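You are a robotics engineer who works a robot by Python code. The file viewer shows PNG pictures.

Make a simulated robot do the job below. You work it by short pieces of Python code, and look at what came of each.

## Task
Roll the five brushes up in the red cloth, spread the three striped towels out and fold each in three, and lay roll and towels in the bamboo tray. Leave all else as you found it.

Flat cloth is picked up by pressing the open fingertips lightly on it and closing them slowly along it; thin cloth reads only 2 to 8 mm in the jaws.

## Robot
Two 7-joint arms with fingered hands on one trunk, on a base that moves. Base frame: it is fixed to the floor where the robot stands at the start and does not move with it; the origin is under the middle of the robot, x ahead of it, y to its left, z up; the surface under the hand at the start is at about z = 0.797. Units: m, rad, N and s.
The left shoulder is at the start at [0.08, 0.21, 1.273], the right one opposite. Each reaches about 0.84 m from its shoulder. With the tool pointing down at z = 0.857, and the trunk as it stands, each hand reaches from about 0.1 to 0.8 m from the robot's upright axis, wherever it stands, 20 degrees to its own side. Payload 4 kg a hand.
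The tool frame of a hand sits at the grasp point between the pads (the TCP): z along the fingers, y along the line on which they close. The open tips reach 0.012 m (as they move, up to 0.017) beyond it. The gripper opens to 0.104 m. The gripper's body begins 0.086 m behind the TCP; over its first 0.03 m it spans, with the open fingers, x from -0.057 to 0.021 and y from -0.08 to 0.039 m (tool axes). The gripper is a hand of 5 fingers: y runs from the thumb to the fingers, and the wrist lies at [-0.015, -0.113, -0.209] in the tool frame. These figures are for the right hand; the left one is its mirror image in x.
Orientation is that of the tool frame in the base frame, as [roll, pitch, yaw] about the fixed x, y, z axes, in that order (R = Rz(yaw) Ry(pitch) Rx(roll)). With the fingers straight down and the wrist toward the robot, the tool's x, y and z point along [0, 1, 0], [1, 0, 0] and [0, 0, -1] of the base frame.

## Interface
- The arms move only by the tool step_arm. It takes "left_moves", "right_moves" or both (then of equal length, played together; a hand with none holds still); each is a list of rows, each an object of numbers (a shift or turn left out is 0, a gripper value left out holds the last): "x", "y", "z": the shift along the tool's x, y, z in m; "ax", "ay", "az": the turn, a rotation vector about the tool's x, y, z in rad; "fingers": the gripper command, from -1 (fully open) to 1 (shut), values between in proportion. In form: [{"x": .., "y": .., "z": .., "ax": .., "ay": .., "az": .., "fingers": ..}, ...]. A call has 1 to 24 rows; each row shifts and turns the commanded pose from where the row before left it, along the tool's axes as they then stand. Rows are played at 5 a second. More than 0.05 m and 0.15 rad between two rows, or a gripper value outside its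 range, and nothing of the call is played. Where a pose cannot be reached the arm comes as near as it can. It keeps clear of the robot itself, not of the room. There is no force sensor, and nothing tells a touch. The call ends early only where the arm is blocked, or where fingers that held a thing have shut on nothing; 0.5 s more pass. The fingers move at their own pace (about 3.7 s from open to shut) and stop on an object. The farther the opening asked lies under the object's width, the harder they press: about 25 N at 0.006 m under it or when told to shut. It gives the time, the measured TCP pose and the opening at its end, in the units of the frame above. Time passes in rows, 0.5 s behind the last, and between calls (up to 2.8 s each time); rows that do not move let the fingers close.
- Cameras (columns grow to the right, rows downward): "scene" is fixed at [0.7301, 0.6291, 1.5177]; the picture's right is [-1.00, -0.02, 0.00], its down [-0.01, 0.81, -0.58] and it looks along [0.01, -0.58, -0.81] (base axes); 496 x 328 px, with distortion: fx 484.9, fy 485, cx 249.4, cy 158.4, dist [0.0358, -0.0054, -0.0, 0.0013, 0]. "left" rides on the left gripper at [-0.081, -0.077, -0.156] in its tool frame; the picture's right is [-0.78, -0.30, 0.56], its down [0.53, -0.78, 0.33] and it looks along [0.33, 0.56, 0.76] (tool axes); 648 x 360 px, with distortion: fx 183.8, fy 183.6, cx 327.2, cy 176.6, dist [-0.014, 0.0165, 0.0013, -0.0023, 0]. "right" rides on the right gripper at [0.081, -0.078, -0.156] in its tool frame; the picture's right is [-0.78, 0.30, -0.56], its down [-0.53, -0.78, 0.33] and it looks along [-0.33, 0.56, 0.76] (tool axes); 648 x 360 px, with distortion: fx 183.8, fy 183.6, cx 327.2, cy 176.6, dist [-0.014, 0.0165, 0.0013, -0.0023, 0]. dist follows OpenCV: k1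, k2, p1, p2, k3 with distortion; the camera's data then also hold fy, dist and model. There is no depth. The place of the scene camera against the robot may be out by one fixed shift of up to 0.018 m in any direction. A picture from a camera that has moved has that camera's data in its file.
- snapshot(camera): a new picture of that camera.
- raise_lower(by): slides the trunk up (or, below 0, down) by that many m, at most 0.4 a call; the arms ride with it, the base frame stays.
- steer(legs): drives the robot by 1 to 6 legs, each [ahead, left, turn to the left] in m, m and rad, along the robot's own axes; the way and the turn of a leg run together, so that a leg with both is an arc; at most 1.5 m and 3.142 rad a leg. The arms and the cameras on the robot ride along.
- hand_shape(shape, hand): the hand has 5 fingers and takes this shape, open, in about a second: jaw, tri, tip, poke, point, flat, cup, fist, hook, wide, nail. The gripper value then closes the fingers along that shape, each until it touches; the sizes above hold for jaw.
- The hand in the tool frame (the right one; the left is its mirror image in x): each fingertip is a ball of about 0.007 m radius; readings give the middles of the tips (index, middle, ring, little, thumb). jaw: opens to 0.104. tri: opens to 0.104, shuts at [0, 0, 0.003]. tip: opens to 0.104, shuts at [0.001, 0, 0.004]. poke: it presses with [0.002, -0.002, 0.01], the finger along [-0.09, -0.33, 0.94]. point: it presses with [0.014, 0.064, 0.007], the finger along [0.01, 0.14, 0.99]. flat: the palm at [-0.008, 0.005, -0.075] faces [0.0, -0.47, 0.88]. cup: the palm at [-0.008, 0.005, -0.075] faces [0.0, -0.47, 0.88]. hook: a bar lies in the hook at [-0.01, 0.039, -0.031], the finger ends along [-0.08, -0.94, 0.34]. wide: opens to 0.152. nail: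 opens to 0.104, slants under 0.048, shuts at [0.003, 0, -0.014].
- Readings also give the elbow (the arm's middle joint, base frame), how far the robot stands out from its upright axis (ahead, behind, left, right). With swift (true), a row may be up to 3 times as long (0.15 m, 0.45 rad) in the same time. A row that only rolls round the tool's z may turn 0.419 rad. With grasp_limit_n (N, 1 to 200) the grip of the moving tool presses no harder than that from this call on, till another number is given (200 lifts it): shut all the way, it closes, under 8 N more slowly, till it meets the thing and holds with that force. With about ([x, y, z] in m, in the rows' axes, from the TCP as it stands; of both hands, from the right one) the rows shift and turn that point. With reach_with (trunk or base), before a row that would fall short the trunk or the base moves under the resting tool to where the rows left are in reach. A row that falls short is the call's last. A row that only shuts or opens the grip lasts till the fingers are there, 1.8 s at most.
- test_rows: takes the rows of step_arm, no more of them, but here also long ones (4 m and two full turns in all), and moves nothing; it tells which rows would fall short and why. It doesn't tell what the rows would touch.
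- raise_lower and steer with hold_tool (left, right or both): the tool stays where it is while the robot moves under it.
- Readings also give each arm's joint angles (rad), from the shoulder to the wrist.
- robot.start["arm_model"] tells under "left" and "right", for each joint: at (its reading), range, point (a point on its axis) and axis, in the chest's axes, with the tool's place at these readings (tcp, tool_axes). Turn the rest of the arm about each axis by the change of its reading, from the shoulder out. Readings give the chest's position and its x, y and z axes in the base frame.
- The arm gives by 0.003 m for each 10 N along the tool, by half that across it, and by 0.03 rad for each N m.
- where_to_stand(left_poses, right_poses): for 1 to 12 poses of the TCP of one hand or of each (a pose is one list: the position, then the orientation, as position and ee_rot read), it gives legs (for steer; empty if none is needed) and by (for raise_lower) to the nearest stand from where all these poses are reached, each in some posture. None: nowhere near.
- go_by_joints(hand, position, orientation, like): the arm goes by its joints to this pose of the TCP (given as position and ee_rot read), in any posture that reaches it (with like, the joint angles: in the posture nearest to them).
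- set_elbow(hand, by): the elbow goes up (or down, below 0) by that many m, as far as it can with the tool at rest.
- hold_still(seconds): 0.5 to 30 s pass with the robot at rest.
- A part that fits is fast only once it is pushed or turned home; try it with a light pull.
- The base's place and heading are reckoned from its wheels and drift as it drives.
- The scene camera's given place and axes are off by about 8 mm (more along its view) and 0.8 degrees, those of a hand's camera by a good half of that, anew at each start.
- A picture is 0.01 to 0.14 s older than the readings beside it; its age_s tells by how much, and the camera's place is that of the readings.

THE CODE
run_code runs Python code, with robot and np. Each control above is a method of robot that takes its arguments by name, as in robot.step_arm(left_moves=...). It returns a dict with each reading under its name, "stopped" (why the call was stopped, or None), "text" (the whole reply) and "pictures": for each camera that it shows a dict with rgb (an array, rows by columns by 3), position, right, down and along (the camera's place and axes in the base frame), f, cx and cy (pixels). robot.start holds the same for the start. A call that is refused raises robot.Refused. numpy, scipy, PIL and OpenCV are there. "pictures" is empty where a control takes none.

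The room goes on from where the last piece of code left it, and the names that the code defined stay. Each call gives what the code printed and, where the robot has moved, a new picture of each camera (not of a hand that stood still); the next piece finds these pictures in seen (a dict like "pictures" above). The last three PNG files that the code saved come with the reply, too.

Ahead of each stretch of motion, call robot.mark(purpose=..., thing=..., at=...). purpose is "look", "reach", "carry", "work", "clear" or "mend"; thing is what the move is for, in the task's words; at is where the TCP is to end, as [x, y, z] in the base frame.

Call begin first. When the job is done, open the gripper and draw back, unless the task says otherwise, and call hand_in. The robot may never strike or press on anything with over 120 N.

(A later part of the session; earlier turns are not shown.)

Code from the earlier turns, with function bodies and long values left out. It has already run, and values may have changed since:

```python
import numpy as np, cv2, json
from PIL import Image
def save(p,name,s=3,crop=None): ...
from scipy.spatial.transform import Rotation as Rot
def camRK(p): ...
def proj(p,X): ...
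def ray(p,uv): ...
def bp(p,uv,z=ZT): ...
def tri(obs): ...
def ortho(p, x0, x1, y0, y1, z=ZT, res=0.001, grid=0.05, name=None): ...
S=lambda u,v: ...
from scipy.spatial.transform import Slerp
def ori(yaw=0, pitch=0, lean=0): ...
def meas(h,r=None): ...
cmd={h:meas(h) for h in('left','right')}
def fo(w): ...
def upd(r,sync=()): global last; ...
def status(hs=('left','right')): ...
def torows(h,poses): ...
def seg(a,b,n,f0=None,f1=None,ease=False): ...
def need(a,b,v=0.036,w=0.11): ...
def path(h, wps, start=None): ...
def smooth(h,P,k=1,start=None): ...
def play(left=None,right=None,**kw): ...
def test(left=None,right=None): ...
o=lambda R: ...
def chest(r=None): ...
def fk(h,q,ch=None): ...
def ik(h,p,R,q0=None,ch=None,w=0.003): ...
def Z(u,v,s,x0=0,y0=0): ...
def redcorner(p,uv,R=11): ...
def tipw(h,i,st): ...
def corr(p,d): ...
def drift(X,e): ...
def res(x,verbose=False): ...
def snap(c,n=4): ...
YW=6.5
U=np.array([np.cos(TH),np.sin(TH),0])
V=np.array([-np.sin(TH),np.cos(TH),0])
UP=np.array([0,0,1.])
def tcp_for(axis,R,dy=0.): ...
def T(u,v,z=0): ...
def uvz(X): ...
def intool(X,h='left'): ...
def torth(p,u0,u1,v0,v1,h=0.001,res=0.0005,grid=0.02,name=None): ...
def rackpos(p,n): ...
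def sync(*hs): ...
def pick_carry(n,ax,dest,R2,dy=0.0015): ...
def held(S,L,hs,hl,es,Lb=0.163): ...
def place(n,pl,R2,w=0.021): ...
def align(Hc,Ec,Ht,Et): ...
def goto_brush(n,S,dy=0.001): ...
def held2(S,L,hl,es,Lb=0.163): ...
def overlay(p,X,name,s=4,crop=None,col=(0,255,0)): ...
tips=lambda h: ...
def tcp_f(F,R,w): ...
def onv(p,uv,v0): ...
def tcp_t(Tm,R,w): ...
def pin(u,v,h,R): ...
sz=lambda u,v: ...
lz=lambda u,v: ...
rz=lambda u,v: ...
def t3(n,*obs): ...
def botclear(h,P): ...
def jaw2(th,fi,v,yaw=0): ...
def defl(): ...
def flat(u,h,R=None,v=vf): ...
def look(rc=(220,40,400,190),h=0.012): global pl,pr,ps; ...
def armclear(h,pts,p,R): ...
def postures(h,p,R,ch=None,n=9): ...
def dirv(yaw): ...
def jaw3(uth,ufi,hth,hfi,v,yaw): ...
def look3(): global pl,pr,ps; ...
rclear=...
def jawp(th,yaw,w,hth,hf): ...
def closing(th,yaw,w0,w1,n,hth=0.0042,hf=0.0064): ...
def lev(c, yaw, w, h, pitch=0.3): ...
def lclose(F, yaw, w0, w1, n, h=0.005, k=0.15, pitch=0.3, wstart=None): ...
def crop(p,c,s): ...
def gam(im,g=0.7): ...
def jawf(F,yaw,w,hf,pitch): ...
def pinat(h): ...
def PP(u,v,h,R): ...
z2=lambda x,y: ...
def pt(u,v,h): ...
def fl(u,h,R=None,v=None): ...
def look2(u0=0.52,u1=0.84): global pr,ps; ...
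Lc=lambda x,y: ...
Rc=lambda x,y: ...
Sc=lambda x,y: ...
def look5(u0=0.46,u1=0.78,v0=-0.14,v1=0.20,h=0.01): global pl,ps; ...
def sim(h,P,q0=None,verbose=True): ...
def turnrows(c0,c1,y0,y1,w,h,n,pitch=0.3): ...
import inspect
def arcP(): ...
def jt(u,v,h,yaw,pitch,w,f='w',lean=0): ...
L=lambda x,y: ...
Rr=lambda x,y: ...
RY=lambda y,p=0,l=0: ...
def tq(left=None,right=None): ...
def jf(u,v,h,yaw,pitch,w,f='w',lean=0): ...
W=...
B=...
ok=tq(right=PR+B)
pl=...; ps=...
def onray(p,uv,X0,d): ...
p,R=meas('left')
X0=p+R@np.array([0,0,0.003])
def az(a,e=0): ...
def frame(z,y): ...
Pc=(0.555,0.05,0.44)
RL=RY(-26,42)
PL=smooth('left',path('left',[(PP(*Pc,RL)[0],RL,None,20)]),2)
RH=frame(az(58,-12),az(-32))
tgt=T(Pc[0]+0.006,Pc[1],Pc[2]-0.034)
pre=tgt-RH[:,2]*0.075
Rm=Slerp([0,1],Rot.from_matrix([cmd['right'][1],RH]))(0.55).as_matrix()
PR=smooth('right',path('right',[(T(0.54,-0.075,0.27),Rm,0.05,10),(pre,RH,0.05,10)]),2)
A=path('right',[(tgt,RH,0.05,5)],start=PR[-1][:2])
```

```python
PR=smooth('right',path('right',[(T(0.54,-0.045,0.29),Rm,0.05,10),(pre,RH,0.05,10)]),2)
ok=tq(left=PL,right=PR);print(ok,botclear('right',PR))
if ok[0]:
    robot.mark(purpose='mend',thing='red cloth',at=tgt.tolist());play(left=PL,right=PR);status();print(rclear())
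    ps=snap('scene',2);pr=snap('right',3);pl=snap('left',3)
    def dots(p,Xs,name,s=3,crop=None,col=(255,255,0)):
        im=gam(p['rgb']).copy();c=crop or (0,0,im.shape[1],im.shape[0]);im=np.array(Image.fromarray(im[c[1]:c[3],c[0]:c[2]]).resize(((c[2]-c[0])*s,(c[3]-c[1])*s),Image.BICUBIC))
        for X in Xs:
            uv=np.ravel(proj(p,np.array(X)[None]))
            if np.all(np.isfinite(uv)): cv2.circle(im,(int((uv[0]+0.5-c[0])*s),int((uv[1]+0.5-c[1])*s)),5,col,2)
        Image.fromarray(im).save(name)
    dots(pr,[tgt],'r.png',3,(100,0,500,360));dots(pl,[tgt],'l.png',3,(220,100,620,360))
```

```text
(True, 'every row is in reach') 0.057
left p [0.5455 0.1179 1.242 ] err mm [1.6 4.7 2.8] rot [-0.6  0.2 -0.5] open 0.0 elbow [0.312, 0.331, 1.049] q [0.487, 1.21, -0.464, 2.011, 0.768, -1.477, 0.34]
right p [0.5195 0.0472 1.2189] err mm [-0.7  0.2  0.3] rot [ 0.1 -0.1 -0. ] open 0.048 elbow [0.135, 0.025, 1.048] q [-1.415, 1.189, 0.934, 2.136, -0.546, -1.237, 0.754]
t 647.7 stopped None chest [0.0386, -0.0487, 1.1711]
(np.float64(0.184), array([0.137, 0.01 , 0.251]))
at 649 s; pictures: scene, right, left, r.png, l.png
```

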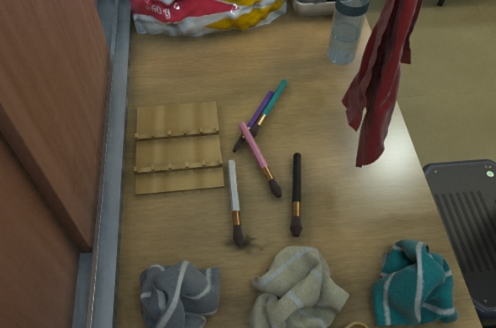

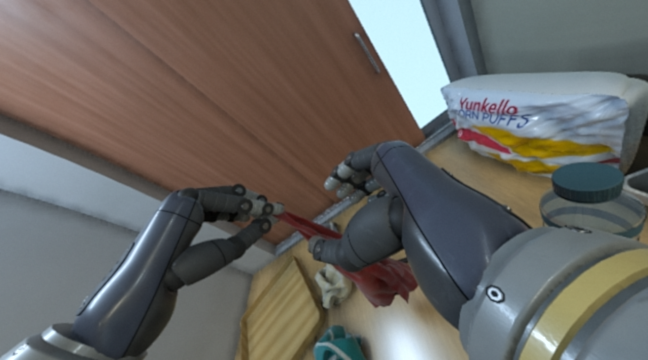

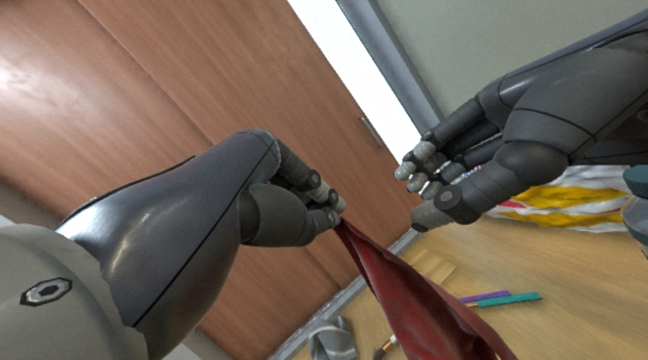

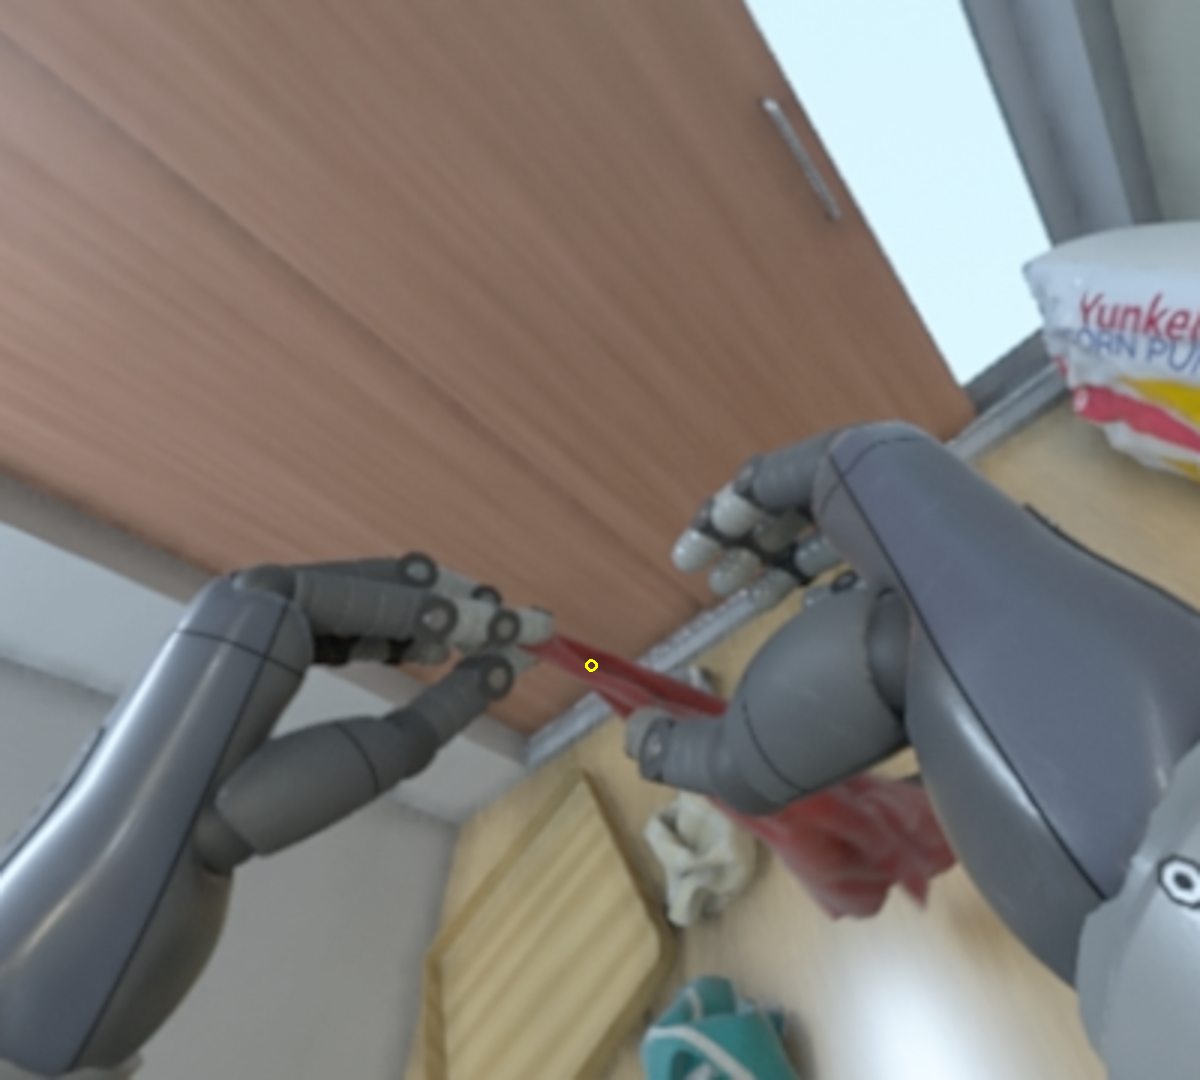

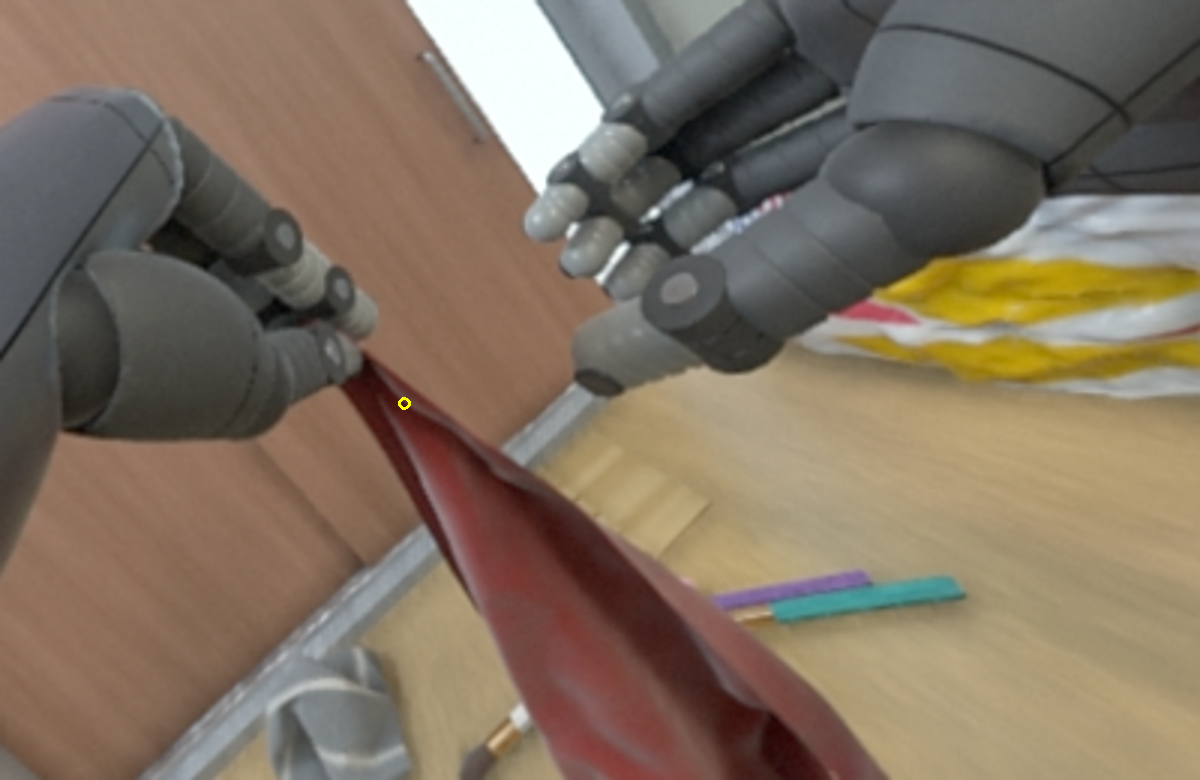

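```python
PTR=snap('right',6)
tgt=T(0.561,0.058,0.410)
A=path('right',[(tgt,RH,0.04,6)])+[(tgt,RH,1.0)]
robot.mark(purpose='mend',thing='red cloth',at=tgt.tolist());play(right=A,grasp_limit_n=15);status()
ps=snap('scene',2);pr=snap('right',3);pl=snap('left',3)
dots(pl,[],'l.png',4,(260,130,520,330));torth(PTR,0.40,0.98,0.28,0.86,0.035,0.0006,0.02,'t.png')
```

```text
left p [0.5455 0.1181 1.242 ] err mm [1.6 4.9 2.8] rot [-0.7  0.2 -0.5] open 0.0 elbow [0.312, 0.331, 1.049] q [0.489, 1.21, -0.464, 2.011, 0.768, -1.477, 0.34]
right p [0.5511 0.1213 1.2071] err mm [0.3 0.2 0.1] rot [0.2 0.2 0.2] open 0.0 elbow [0.131, 0.022, 1.042] q [-1.428, 1.166, 0.942, 1.876, -0.606, -1.0, 0.93]
t 656.3 stopped None chest [0.0388, -0.0485, 1.1711]
at 657 s; pictures: scene, right, l.png, t.png
```

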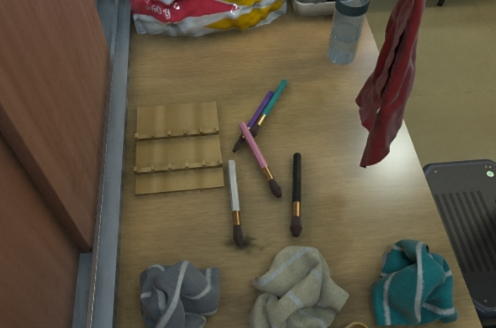

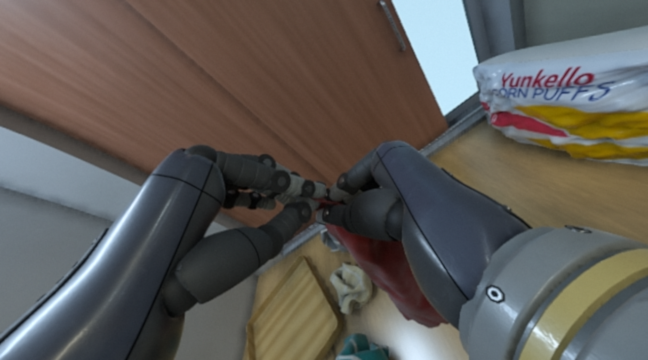

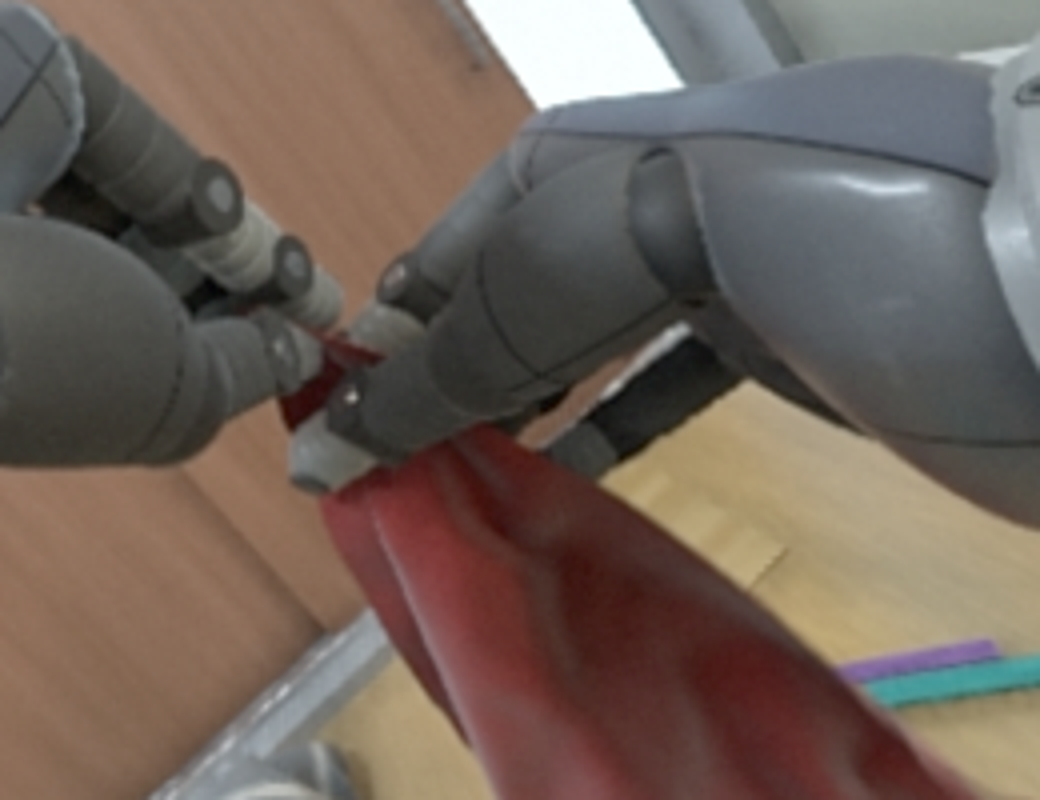

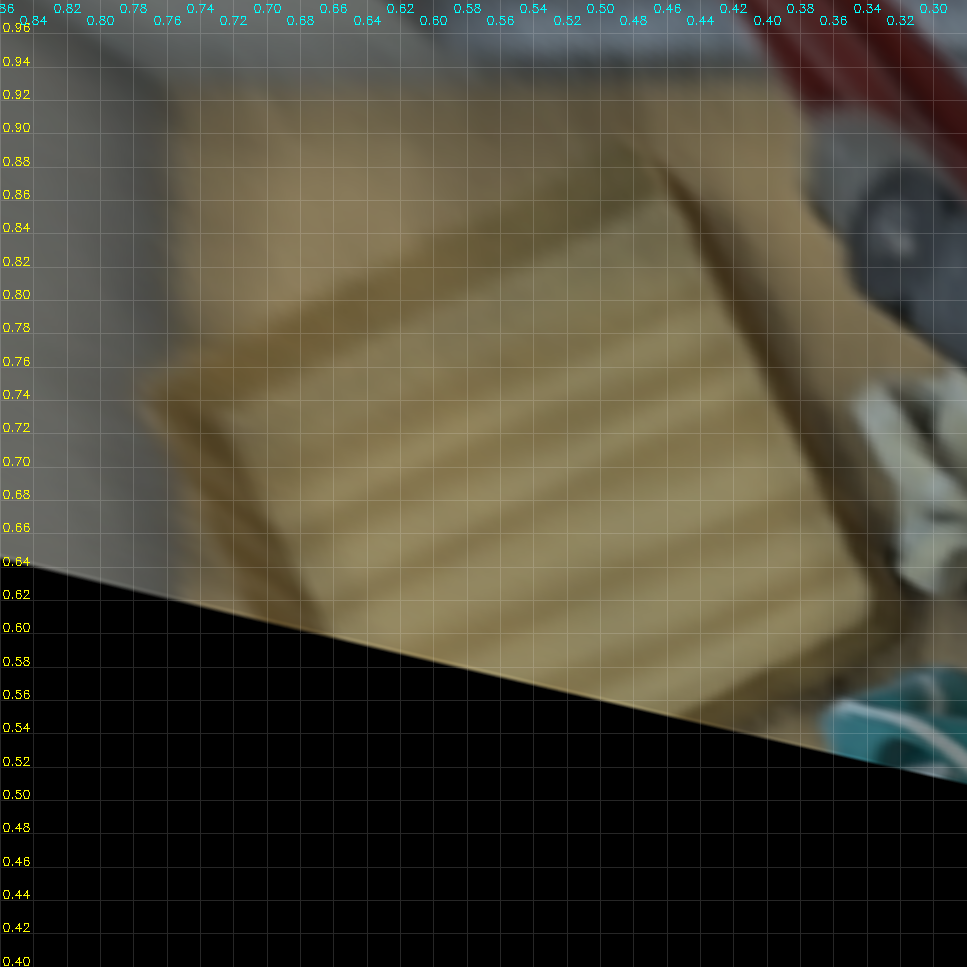

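```python
pr=snap('right',6);pl=snap('left',6)
dots(pr,tips('right'),'r.png',10,(280,160,390,260));dots(pl,tips('right'),'l.png',10,(300,180,410,280))
```

```text
at 661 s; pictures: r.png, l.png
```

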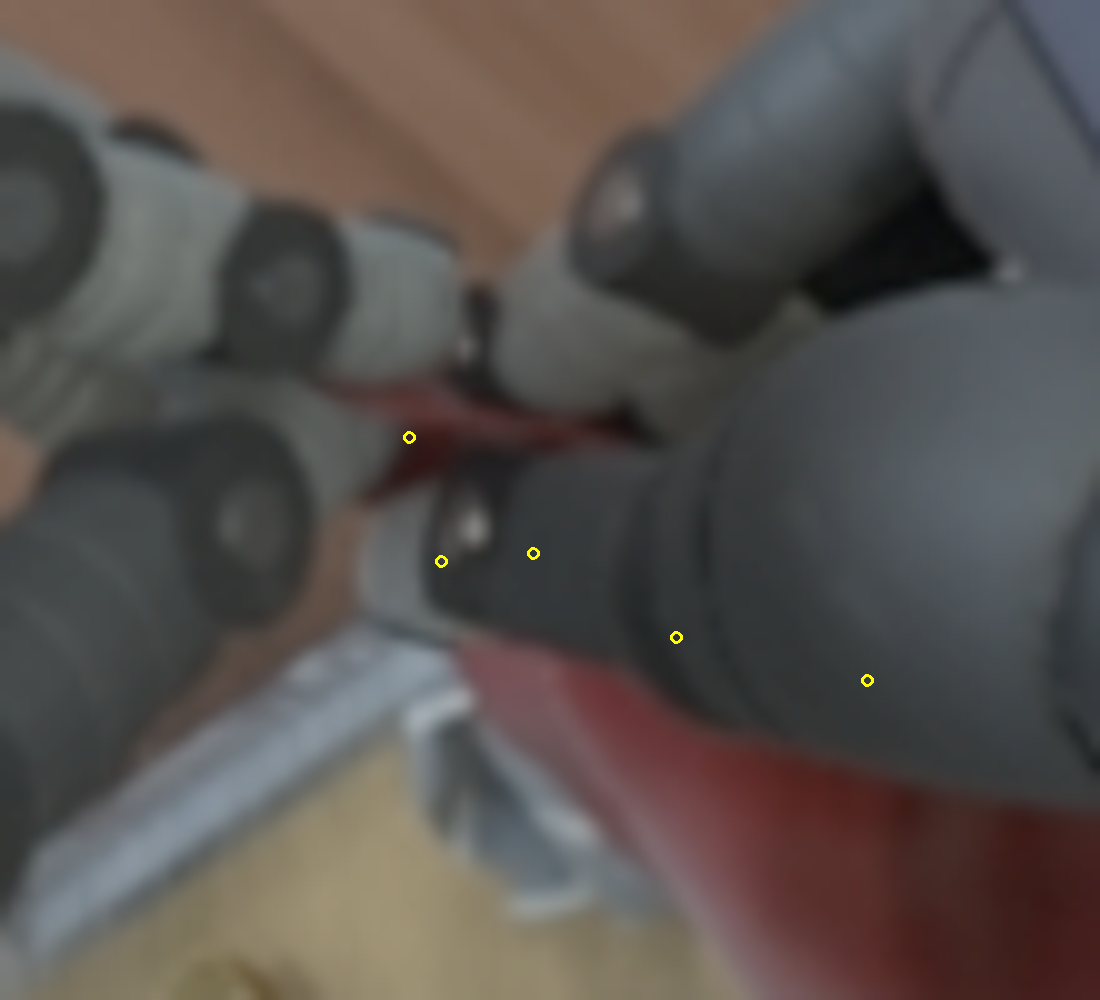

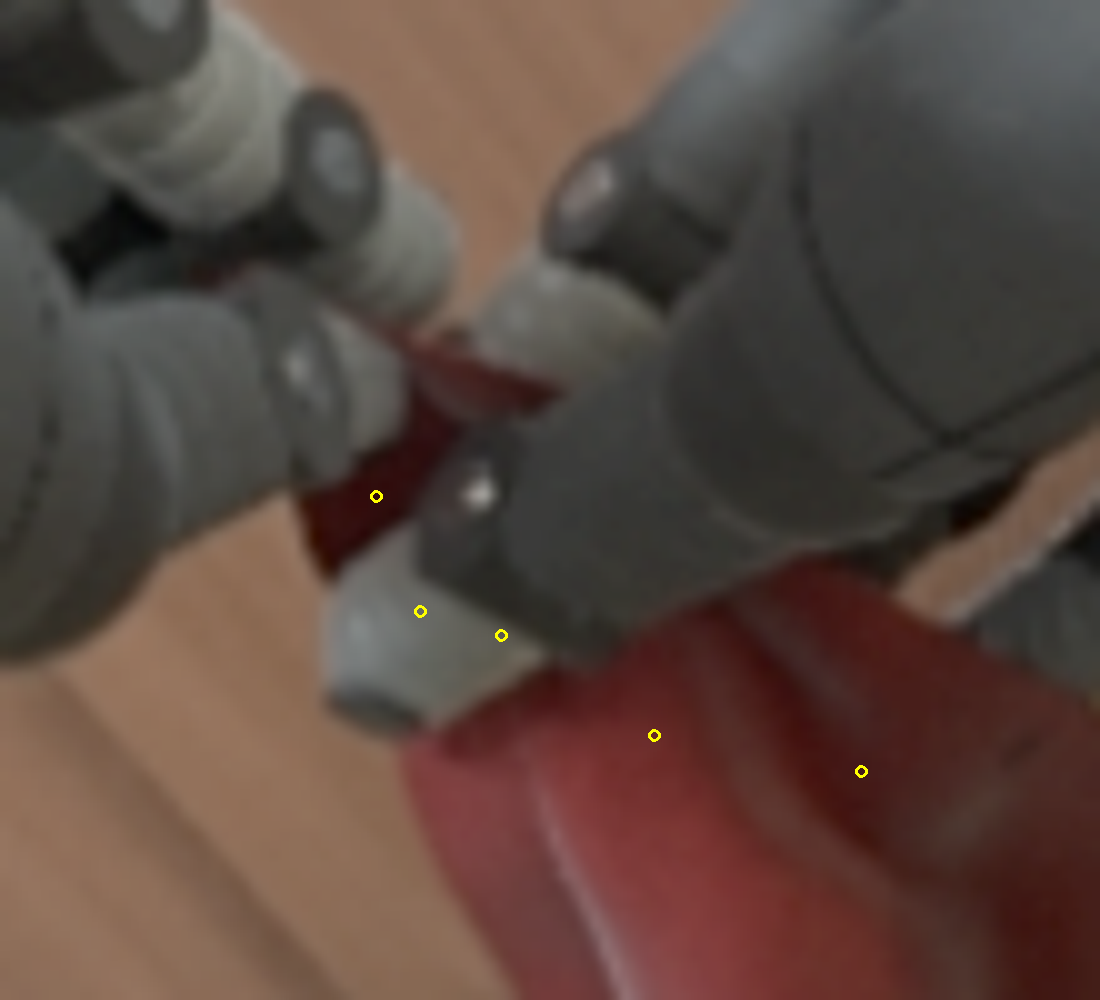

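```python
pL,RL=cmd['left']
O=[(pL,RL,fo(0.022))]
LH=frame(az(-58,-15),az(32))
Rm=Slerp([0,1],Rot.from_matrix([RL,LH]))
W=[(pL+V*0.035+UP*0.025-U*0.02,RL,0.04,3),(T(0.52,0.19,0.38),Rm(0.45).as_matrix(),0.045,6),(T(0.52,0.215,0.215),LH,0.045,8)]
PL=smooth('left',path('left',W),2)
ok=tq(left=O+PL);print(ok);sim('left',PL)
if ok[0]:
    robot.mark(purpose='mend',thing='red cloth',at=PL[-1][0].tolist());play(left=O+PL);status()
    ps=snap('scene',1);pl=snap('left',1);pr=snap('right',1)
    dots(pl,[],'l.png',3,(248,0,648,360));dots(ps,[],'s.png',5,(300,0,496,220))
```

```text
(True, 'every row is in reach')
err 0.0000 bottle 0.353 margin 0.45 elbow_h 0.07 q [ 0.75  0.16 -0.06  1.99  1.1  -1.26  0.55]
left p [0.4941 0.2756 1.0134] err mm [1.8 3.1 1.4] rot [-0.3 -0.6  0.1] open 0.0447 elbow [0.11, 0.189, 0.871] q [0.73, 0.161, -0.03, 1.988, 1.105, -1.262, 0.546]
right p [0.551  0.1215 1.207 ] err mm [0.2 0.4 0. ] rot [0.1 0.2 0.1] open 0.0 elbow [0.132, 0.022, 1.042] q [-1.426, 1.168, 0.942, 1.874, -0.607, -1.0, 0.93]
t 669.2 stopped None chest [0.0381, -0.0485, 1.1703]
at 670 s; pictures: scene, left, l.png, s.png
```

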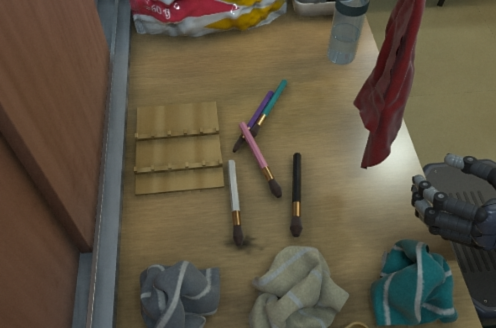

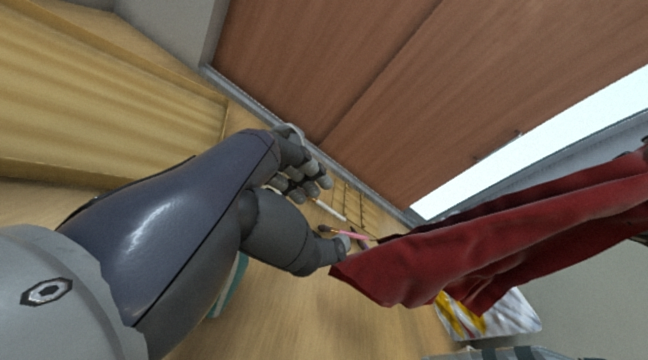

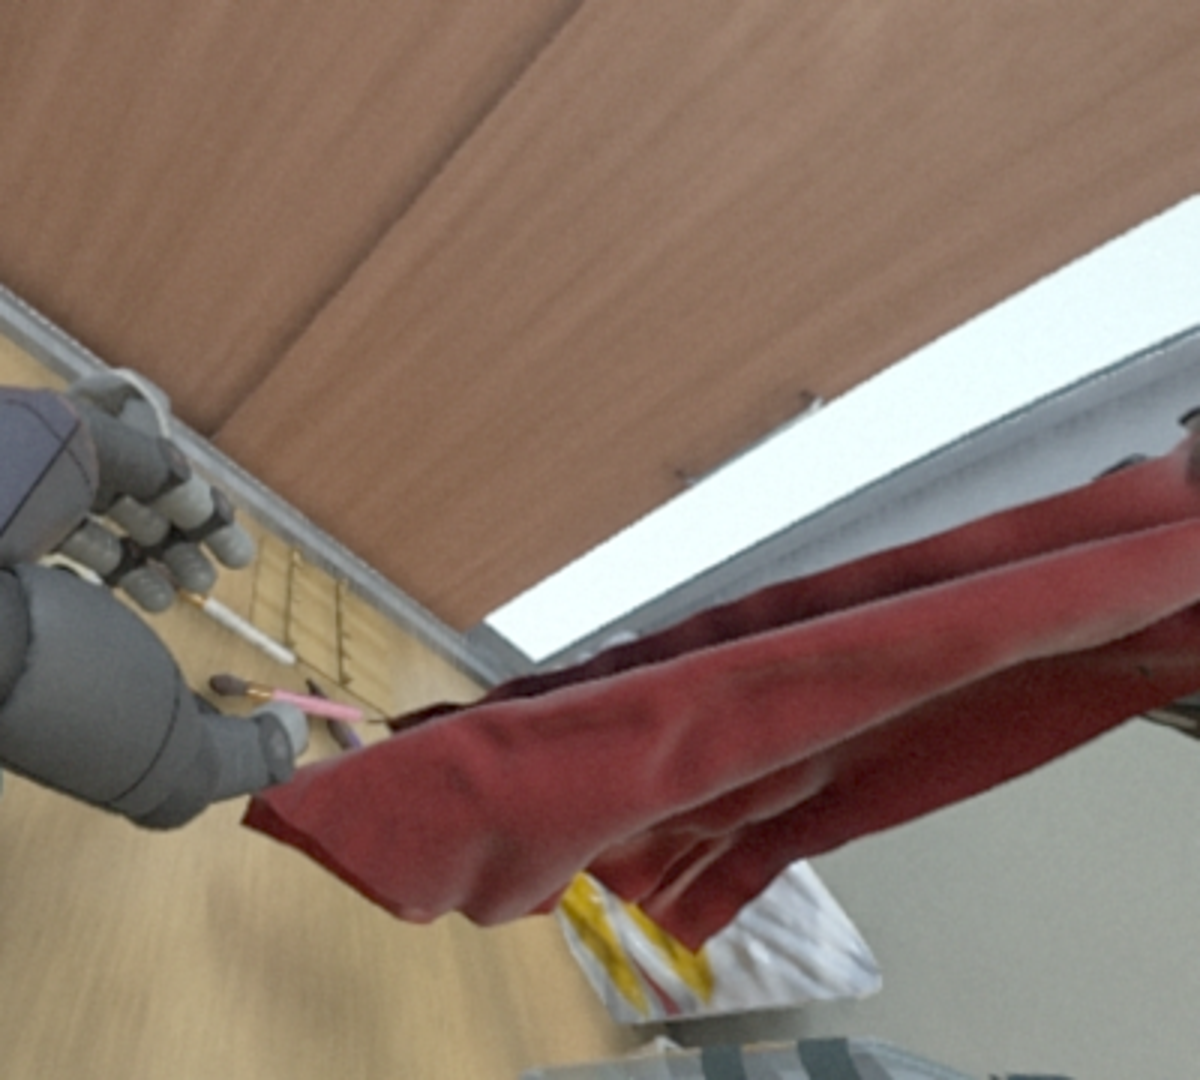

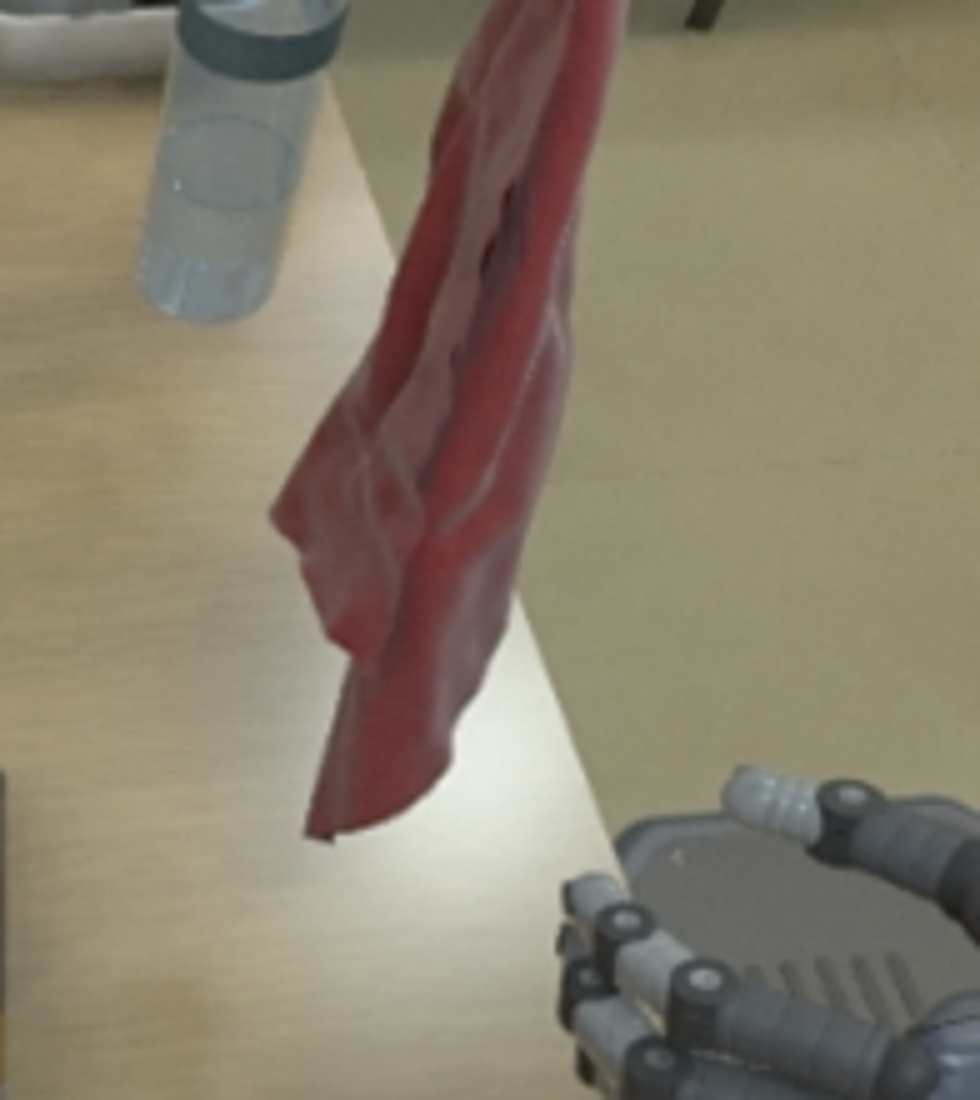

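```python
ps=snap('scene',3); pl=snap('left',3); pr=snap('right',3)
save(ps['rgb'],'a.png',2.5); save(pl['rgb'],'b.png',2); save(pr['rgb'],'c.png',2)
print(status(['left','right']))
import inspect
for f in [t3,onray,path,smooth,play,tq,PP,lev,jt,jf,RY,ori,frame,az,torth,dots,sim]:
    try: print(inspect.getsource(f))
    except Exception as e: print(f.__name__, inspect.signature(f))
```

```text
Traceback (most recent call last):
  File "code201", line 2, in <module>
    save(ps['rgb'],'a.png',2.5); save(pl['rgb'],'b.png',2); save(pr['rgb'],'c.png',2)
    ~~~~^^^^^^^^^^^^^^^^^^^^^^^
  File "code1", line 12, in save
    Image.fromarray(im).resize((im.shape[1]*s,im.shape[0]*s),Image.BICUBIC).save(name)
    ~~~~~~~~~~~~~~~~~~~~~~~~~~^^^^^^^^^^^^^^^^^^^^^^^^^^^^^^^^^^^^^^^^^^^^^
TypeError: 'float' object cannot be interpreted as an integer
at 673 s; pictures: none, as the robot has not moved
```

```python
save(ps['rgb'],'a.png',3); save(pl['rgb'],'b.png',2); save(pr['rgb'],'c.png',2)
print(status(['left','right']))
import inspect
```

```text
left p [0.4941 0.2756 1.0134] err mm [1.8 3.1 1.4] rot [-0.3 -0.6  0.1] open 0.0447 elbow [0.11, 0.189, 0.871] q [0.73, 0.161, -0.03, 1.988, 1.105, -1.262, 0.546]
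right p [0.551  0.1215 1.207 ] err mm [0.2 0.4 0. ] rot [0.1 0.2 0.1] open 0.0 elbow [0.132, 0.022, 1.042] q [-1.426, 1.168, 0.942, 1.874, -0.607, -1.0, 0.93]
t 669.2 stopped None chest [0.0381, -0.0485, 1.1703]
None
at 673 s; pictures: a.png, b.png, c.png
```

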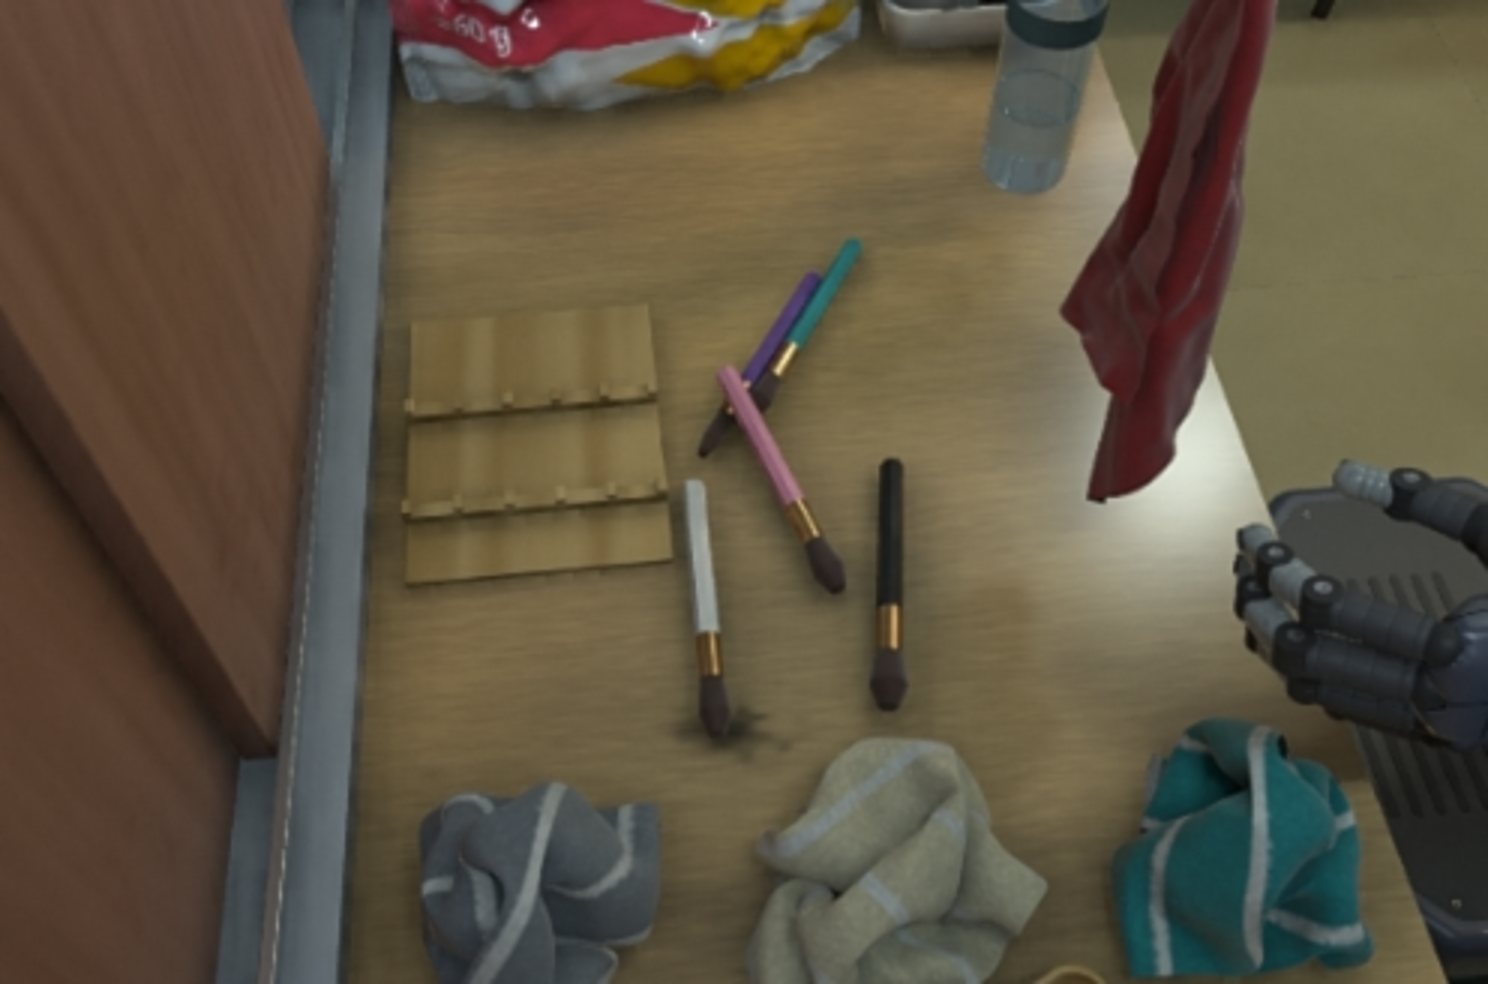

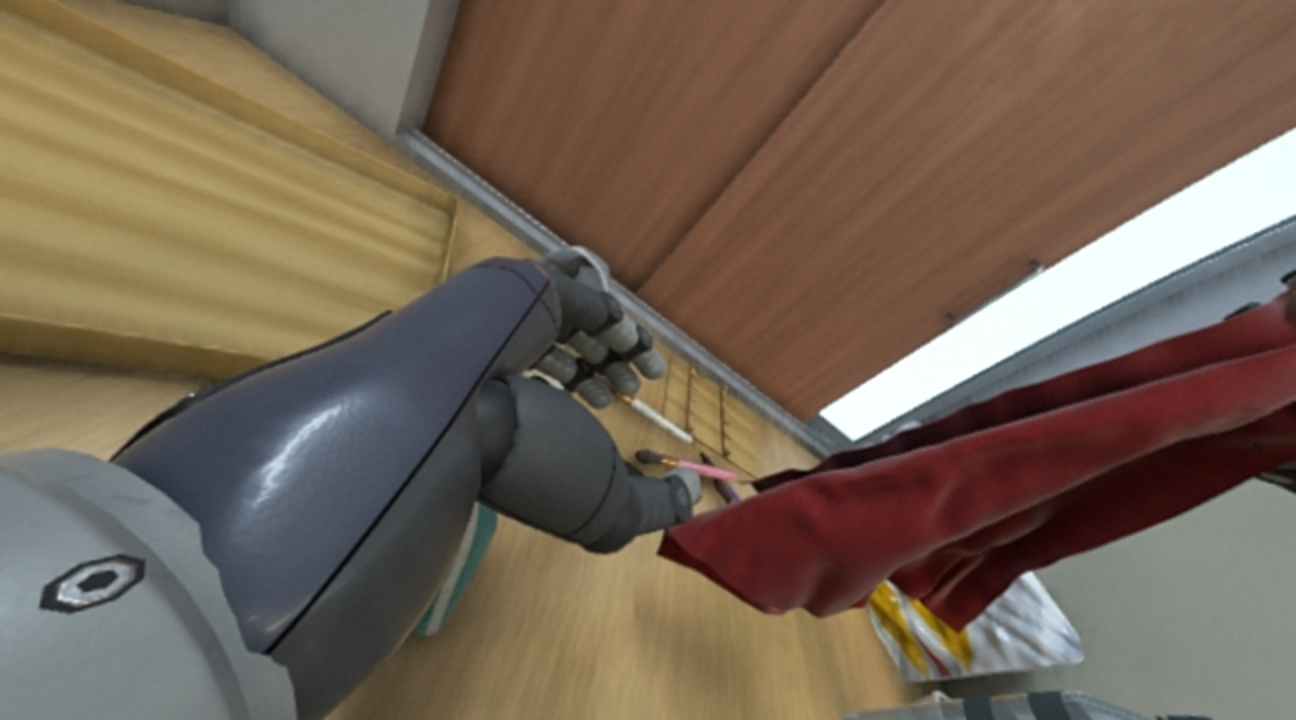

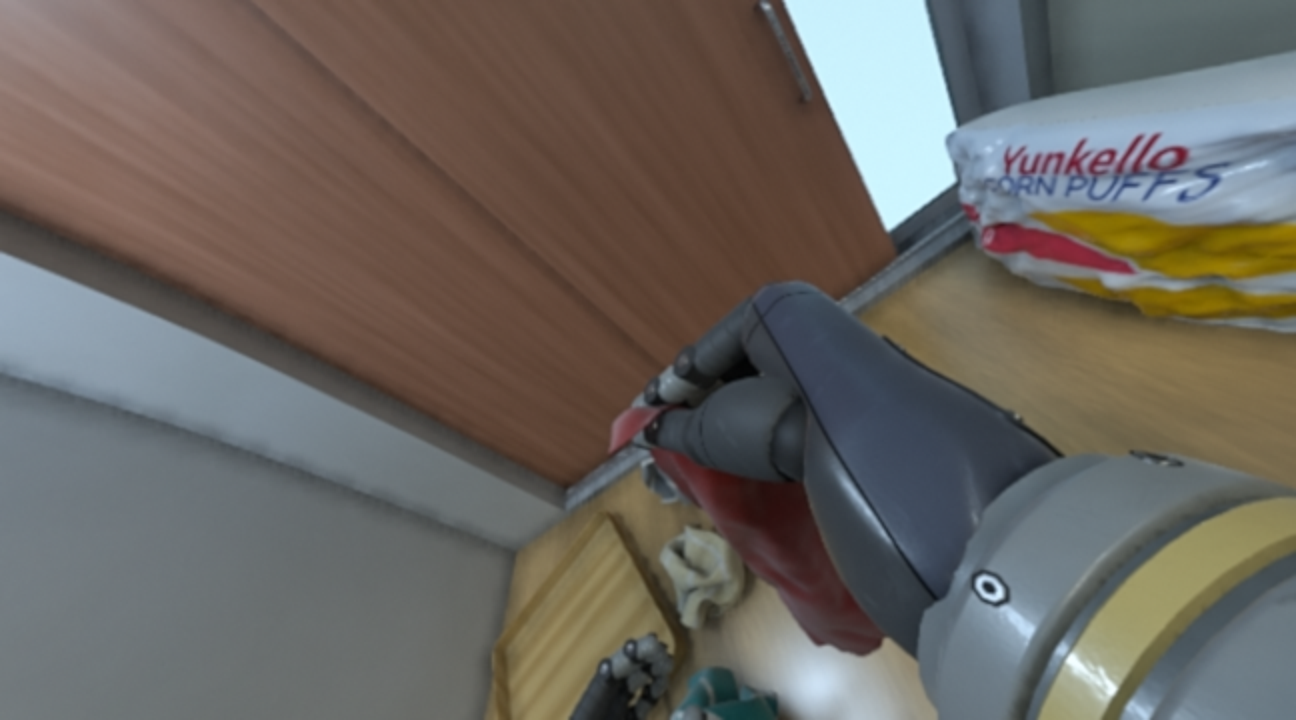

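```python
X0=cmd['right'][0]
print(uvz(X0))
A={'tip':(362.8,166.3),'C2':(370.5,132.3),'C1':(353.3,104)}
B={'tip':(329.3,274.5),'dark':(376,240.6),'near':(479.7,314.8),'m1':(388,305),'m2':(412,307)}
for a in A:
    for b in B:
        X,e=tri([(ps,A[a]),(pl,B[b])]);print(a,b,uvz(X).round(3),np.round(e,1),round(np.linalg.norm(X-X0),3))
save(gam(ps['rgb']),'a.png',6,(330,0,450,180)); save(gam(pl['rgb'],0.55),'b.png',4,(310,130,648,340)); save(gam(pr['rgb'],0.55),'c.png',5,(290,180,460,340))
```

```text
[0.561 0.058 0.41 ]
tip tip [0.561 0.103 0.068] [0. 0.] 0.345
tip dark [0.58  0.128 0.158] [0. 0.] 0.262
tip near [0.535 0.122 0.206] [0.1 0.1] 0.215
tip m1 [0.544 0.072 0.101] [0. 0.] 0.31
tip m2 [0.542 0.084 0.135] [0.1 0.1] 0.277
C2 tip [0.551 0.094 0.102] [0. 0.] 0.31
C2 dark [0.573 0.109 0.173] [0. 0.] 0.243
C2 near [0.53  0.077 0.203] [0.1 0.1] 0.211
C2 m1 [0.537 0.041 0.108] [0. 0.] 0.303
C2 m2 [0.536 0.047 0.136] [0. 0.] 0.276
C1 tip [0.566 0.066 0.103] [0.1 0.1] 0.307
C1 dark [0.592 0.073 0.168] [0. 0.] 0.245
C1 near [0.546 0.015 0.187] [0.1 0.1] 0.228
C1 m1 [ 0.554 -0.017  0.085] [0. 0.] 0.333
C1 m2 [ 0.553 -0.016  0.113] [0. 0.] 0.307
at 673 s; pictures: a.png, b.png, c.png
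```

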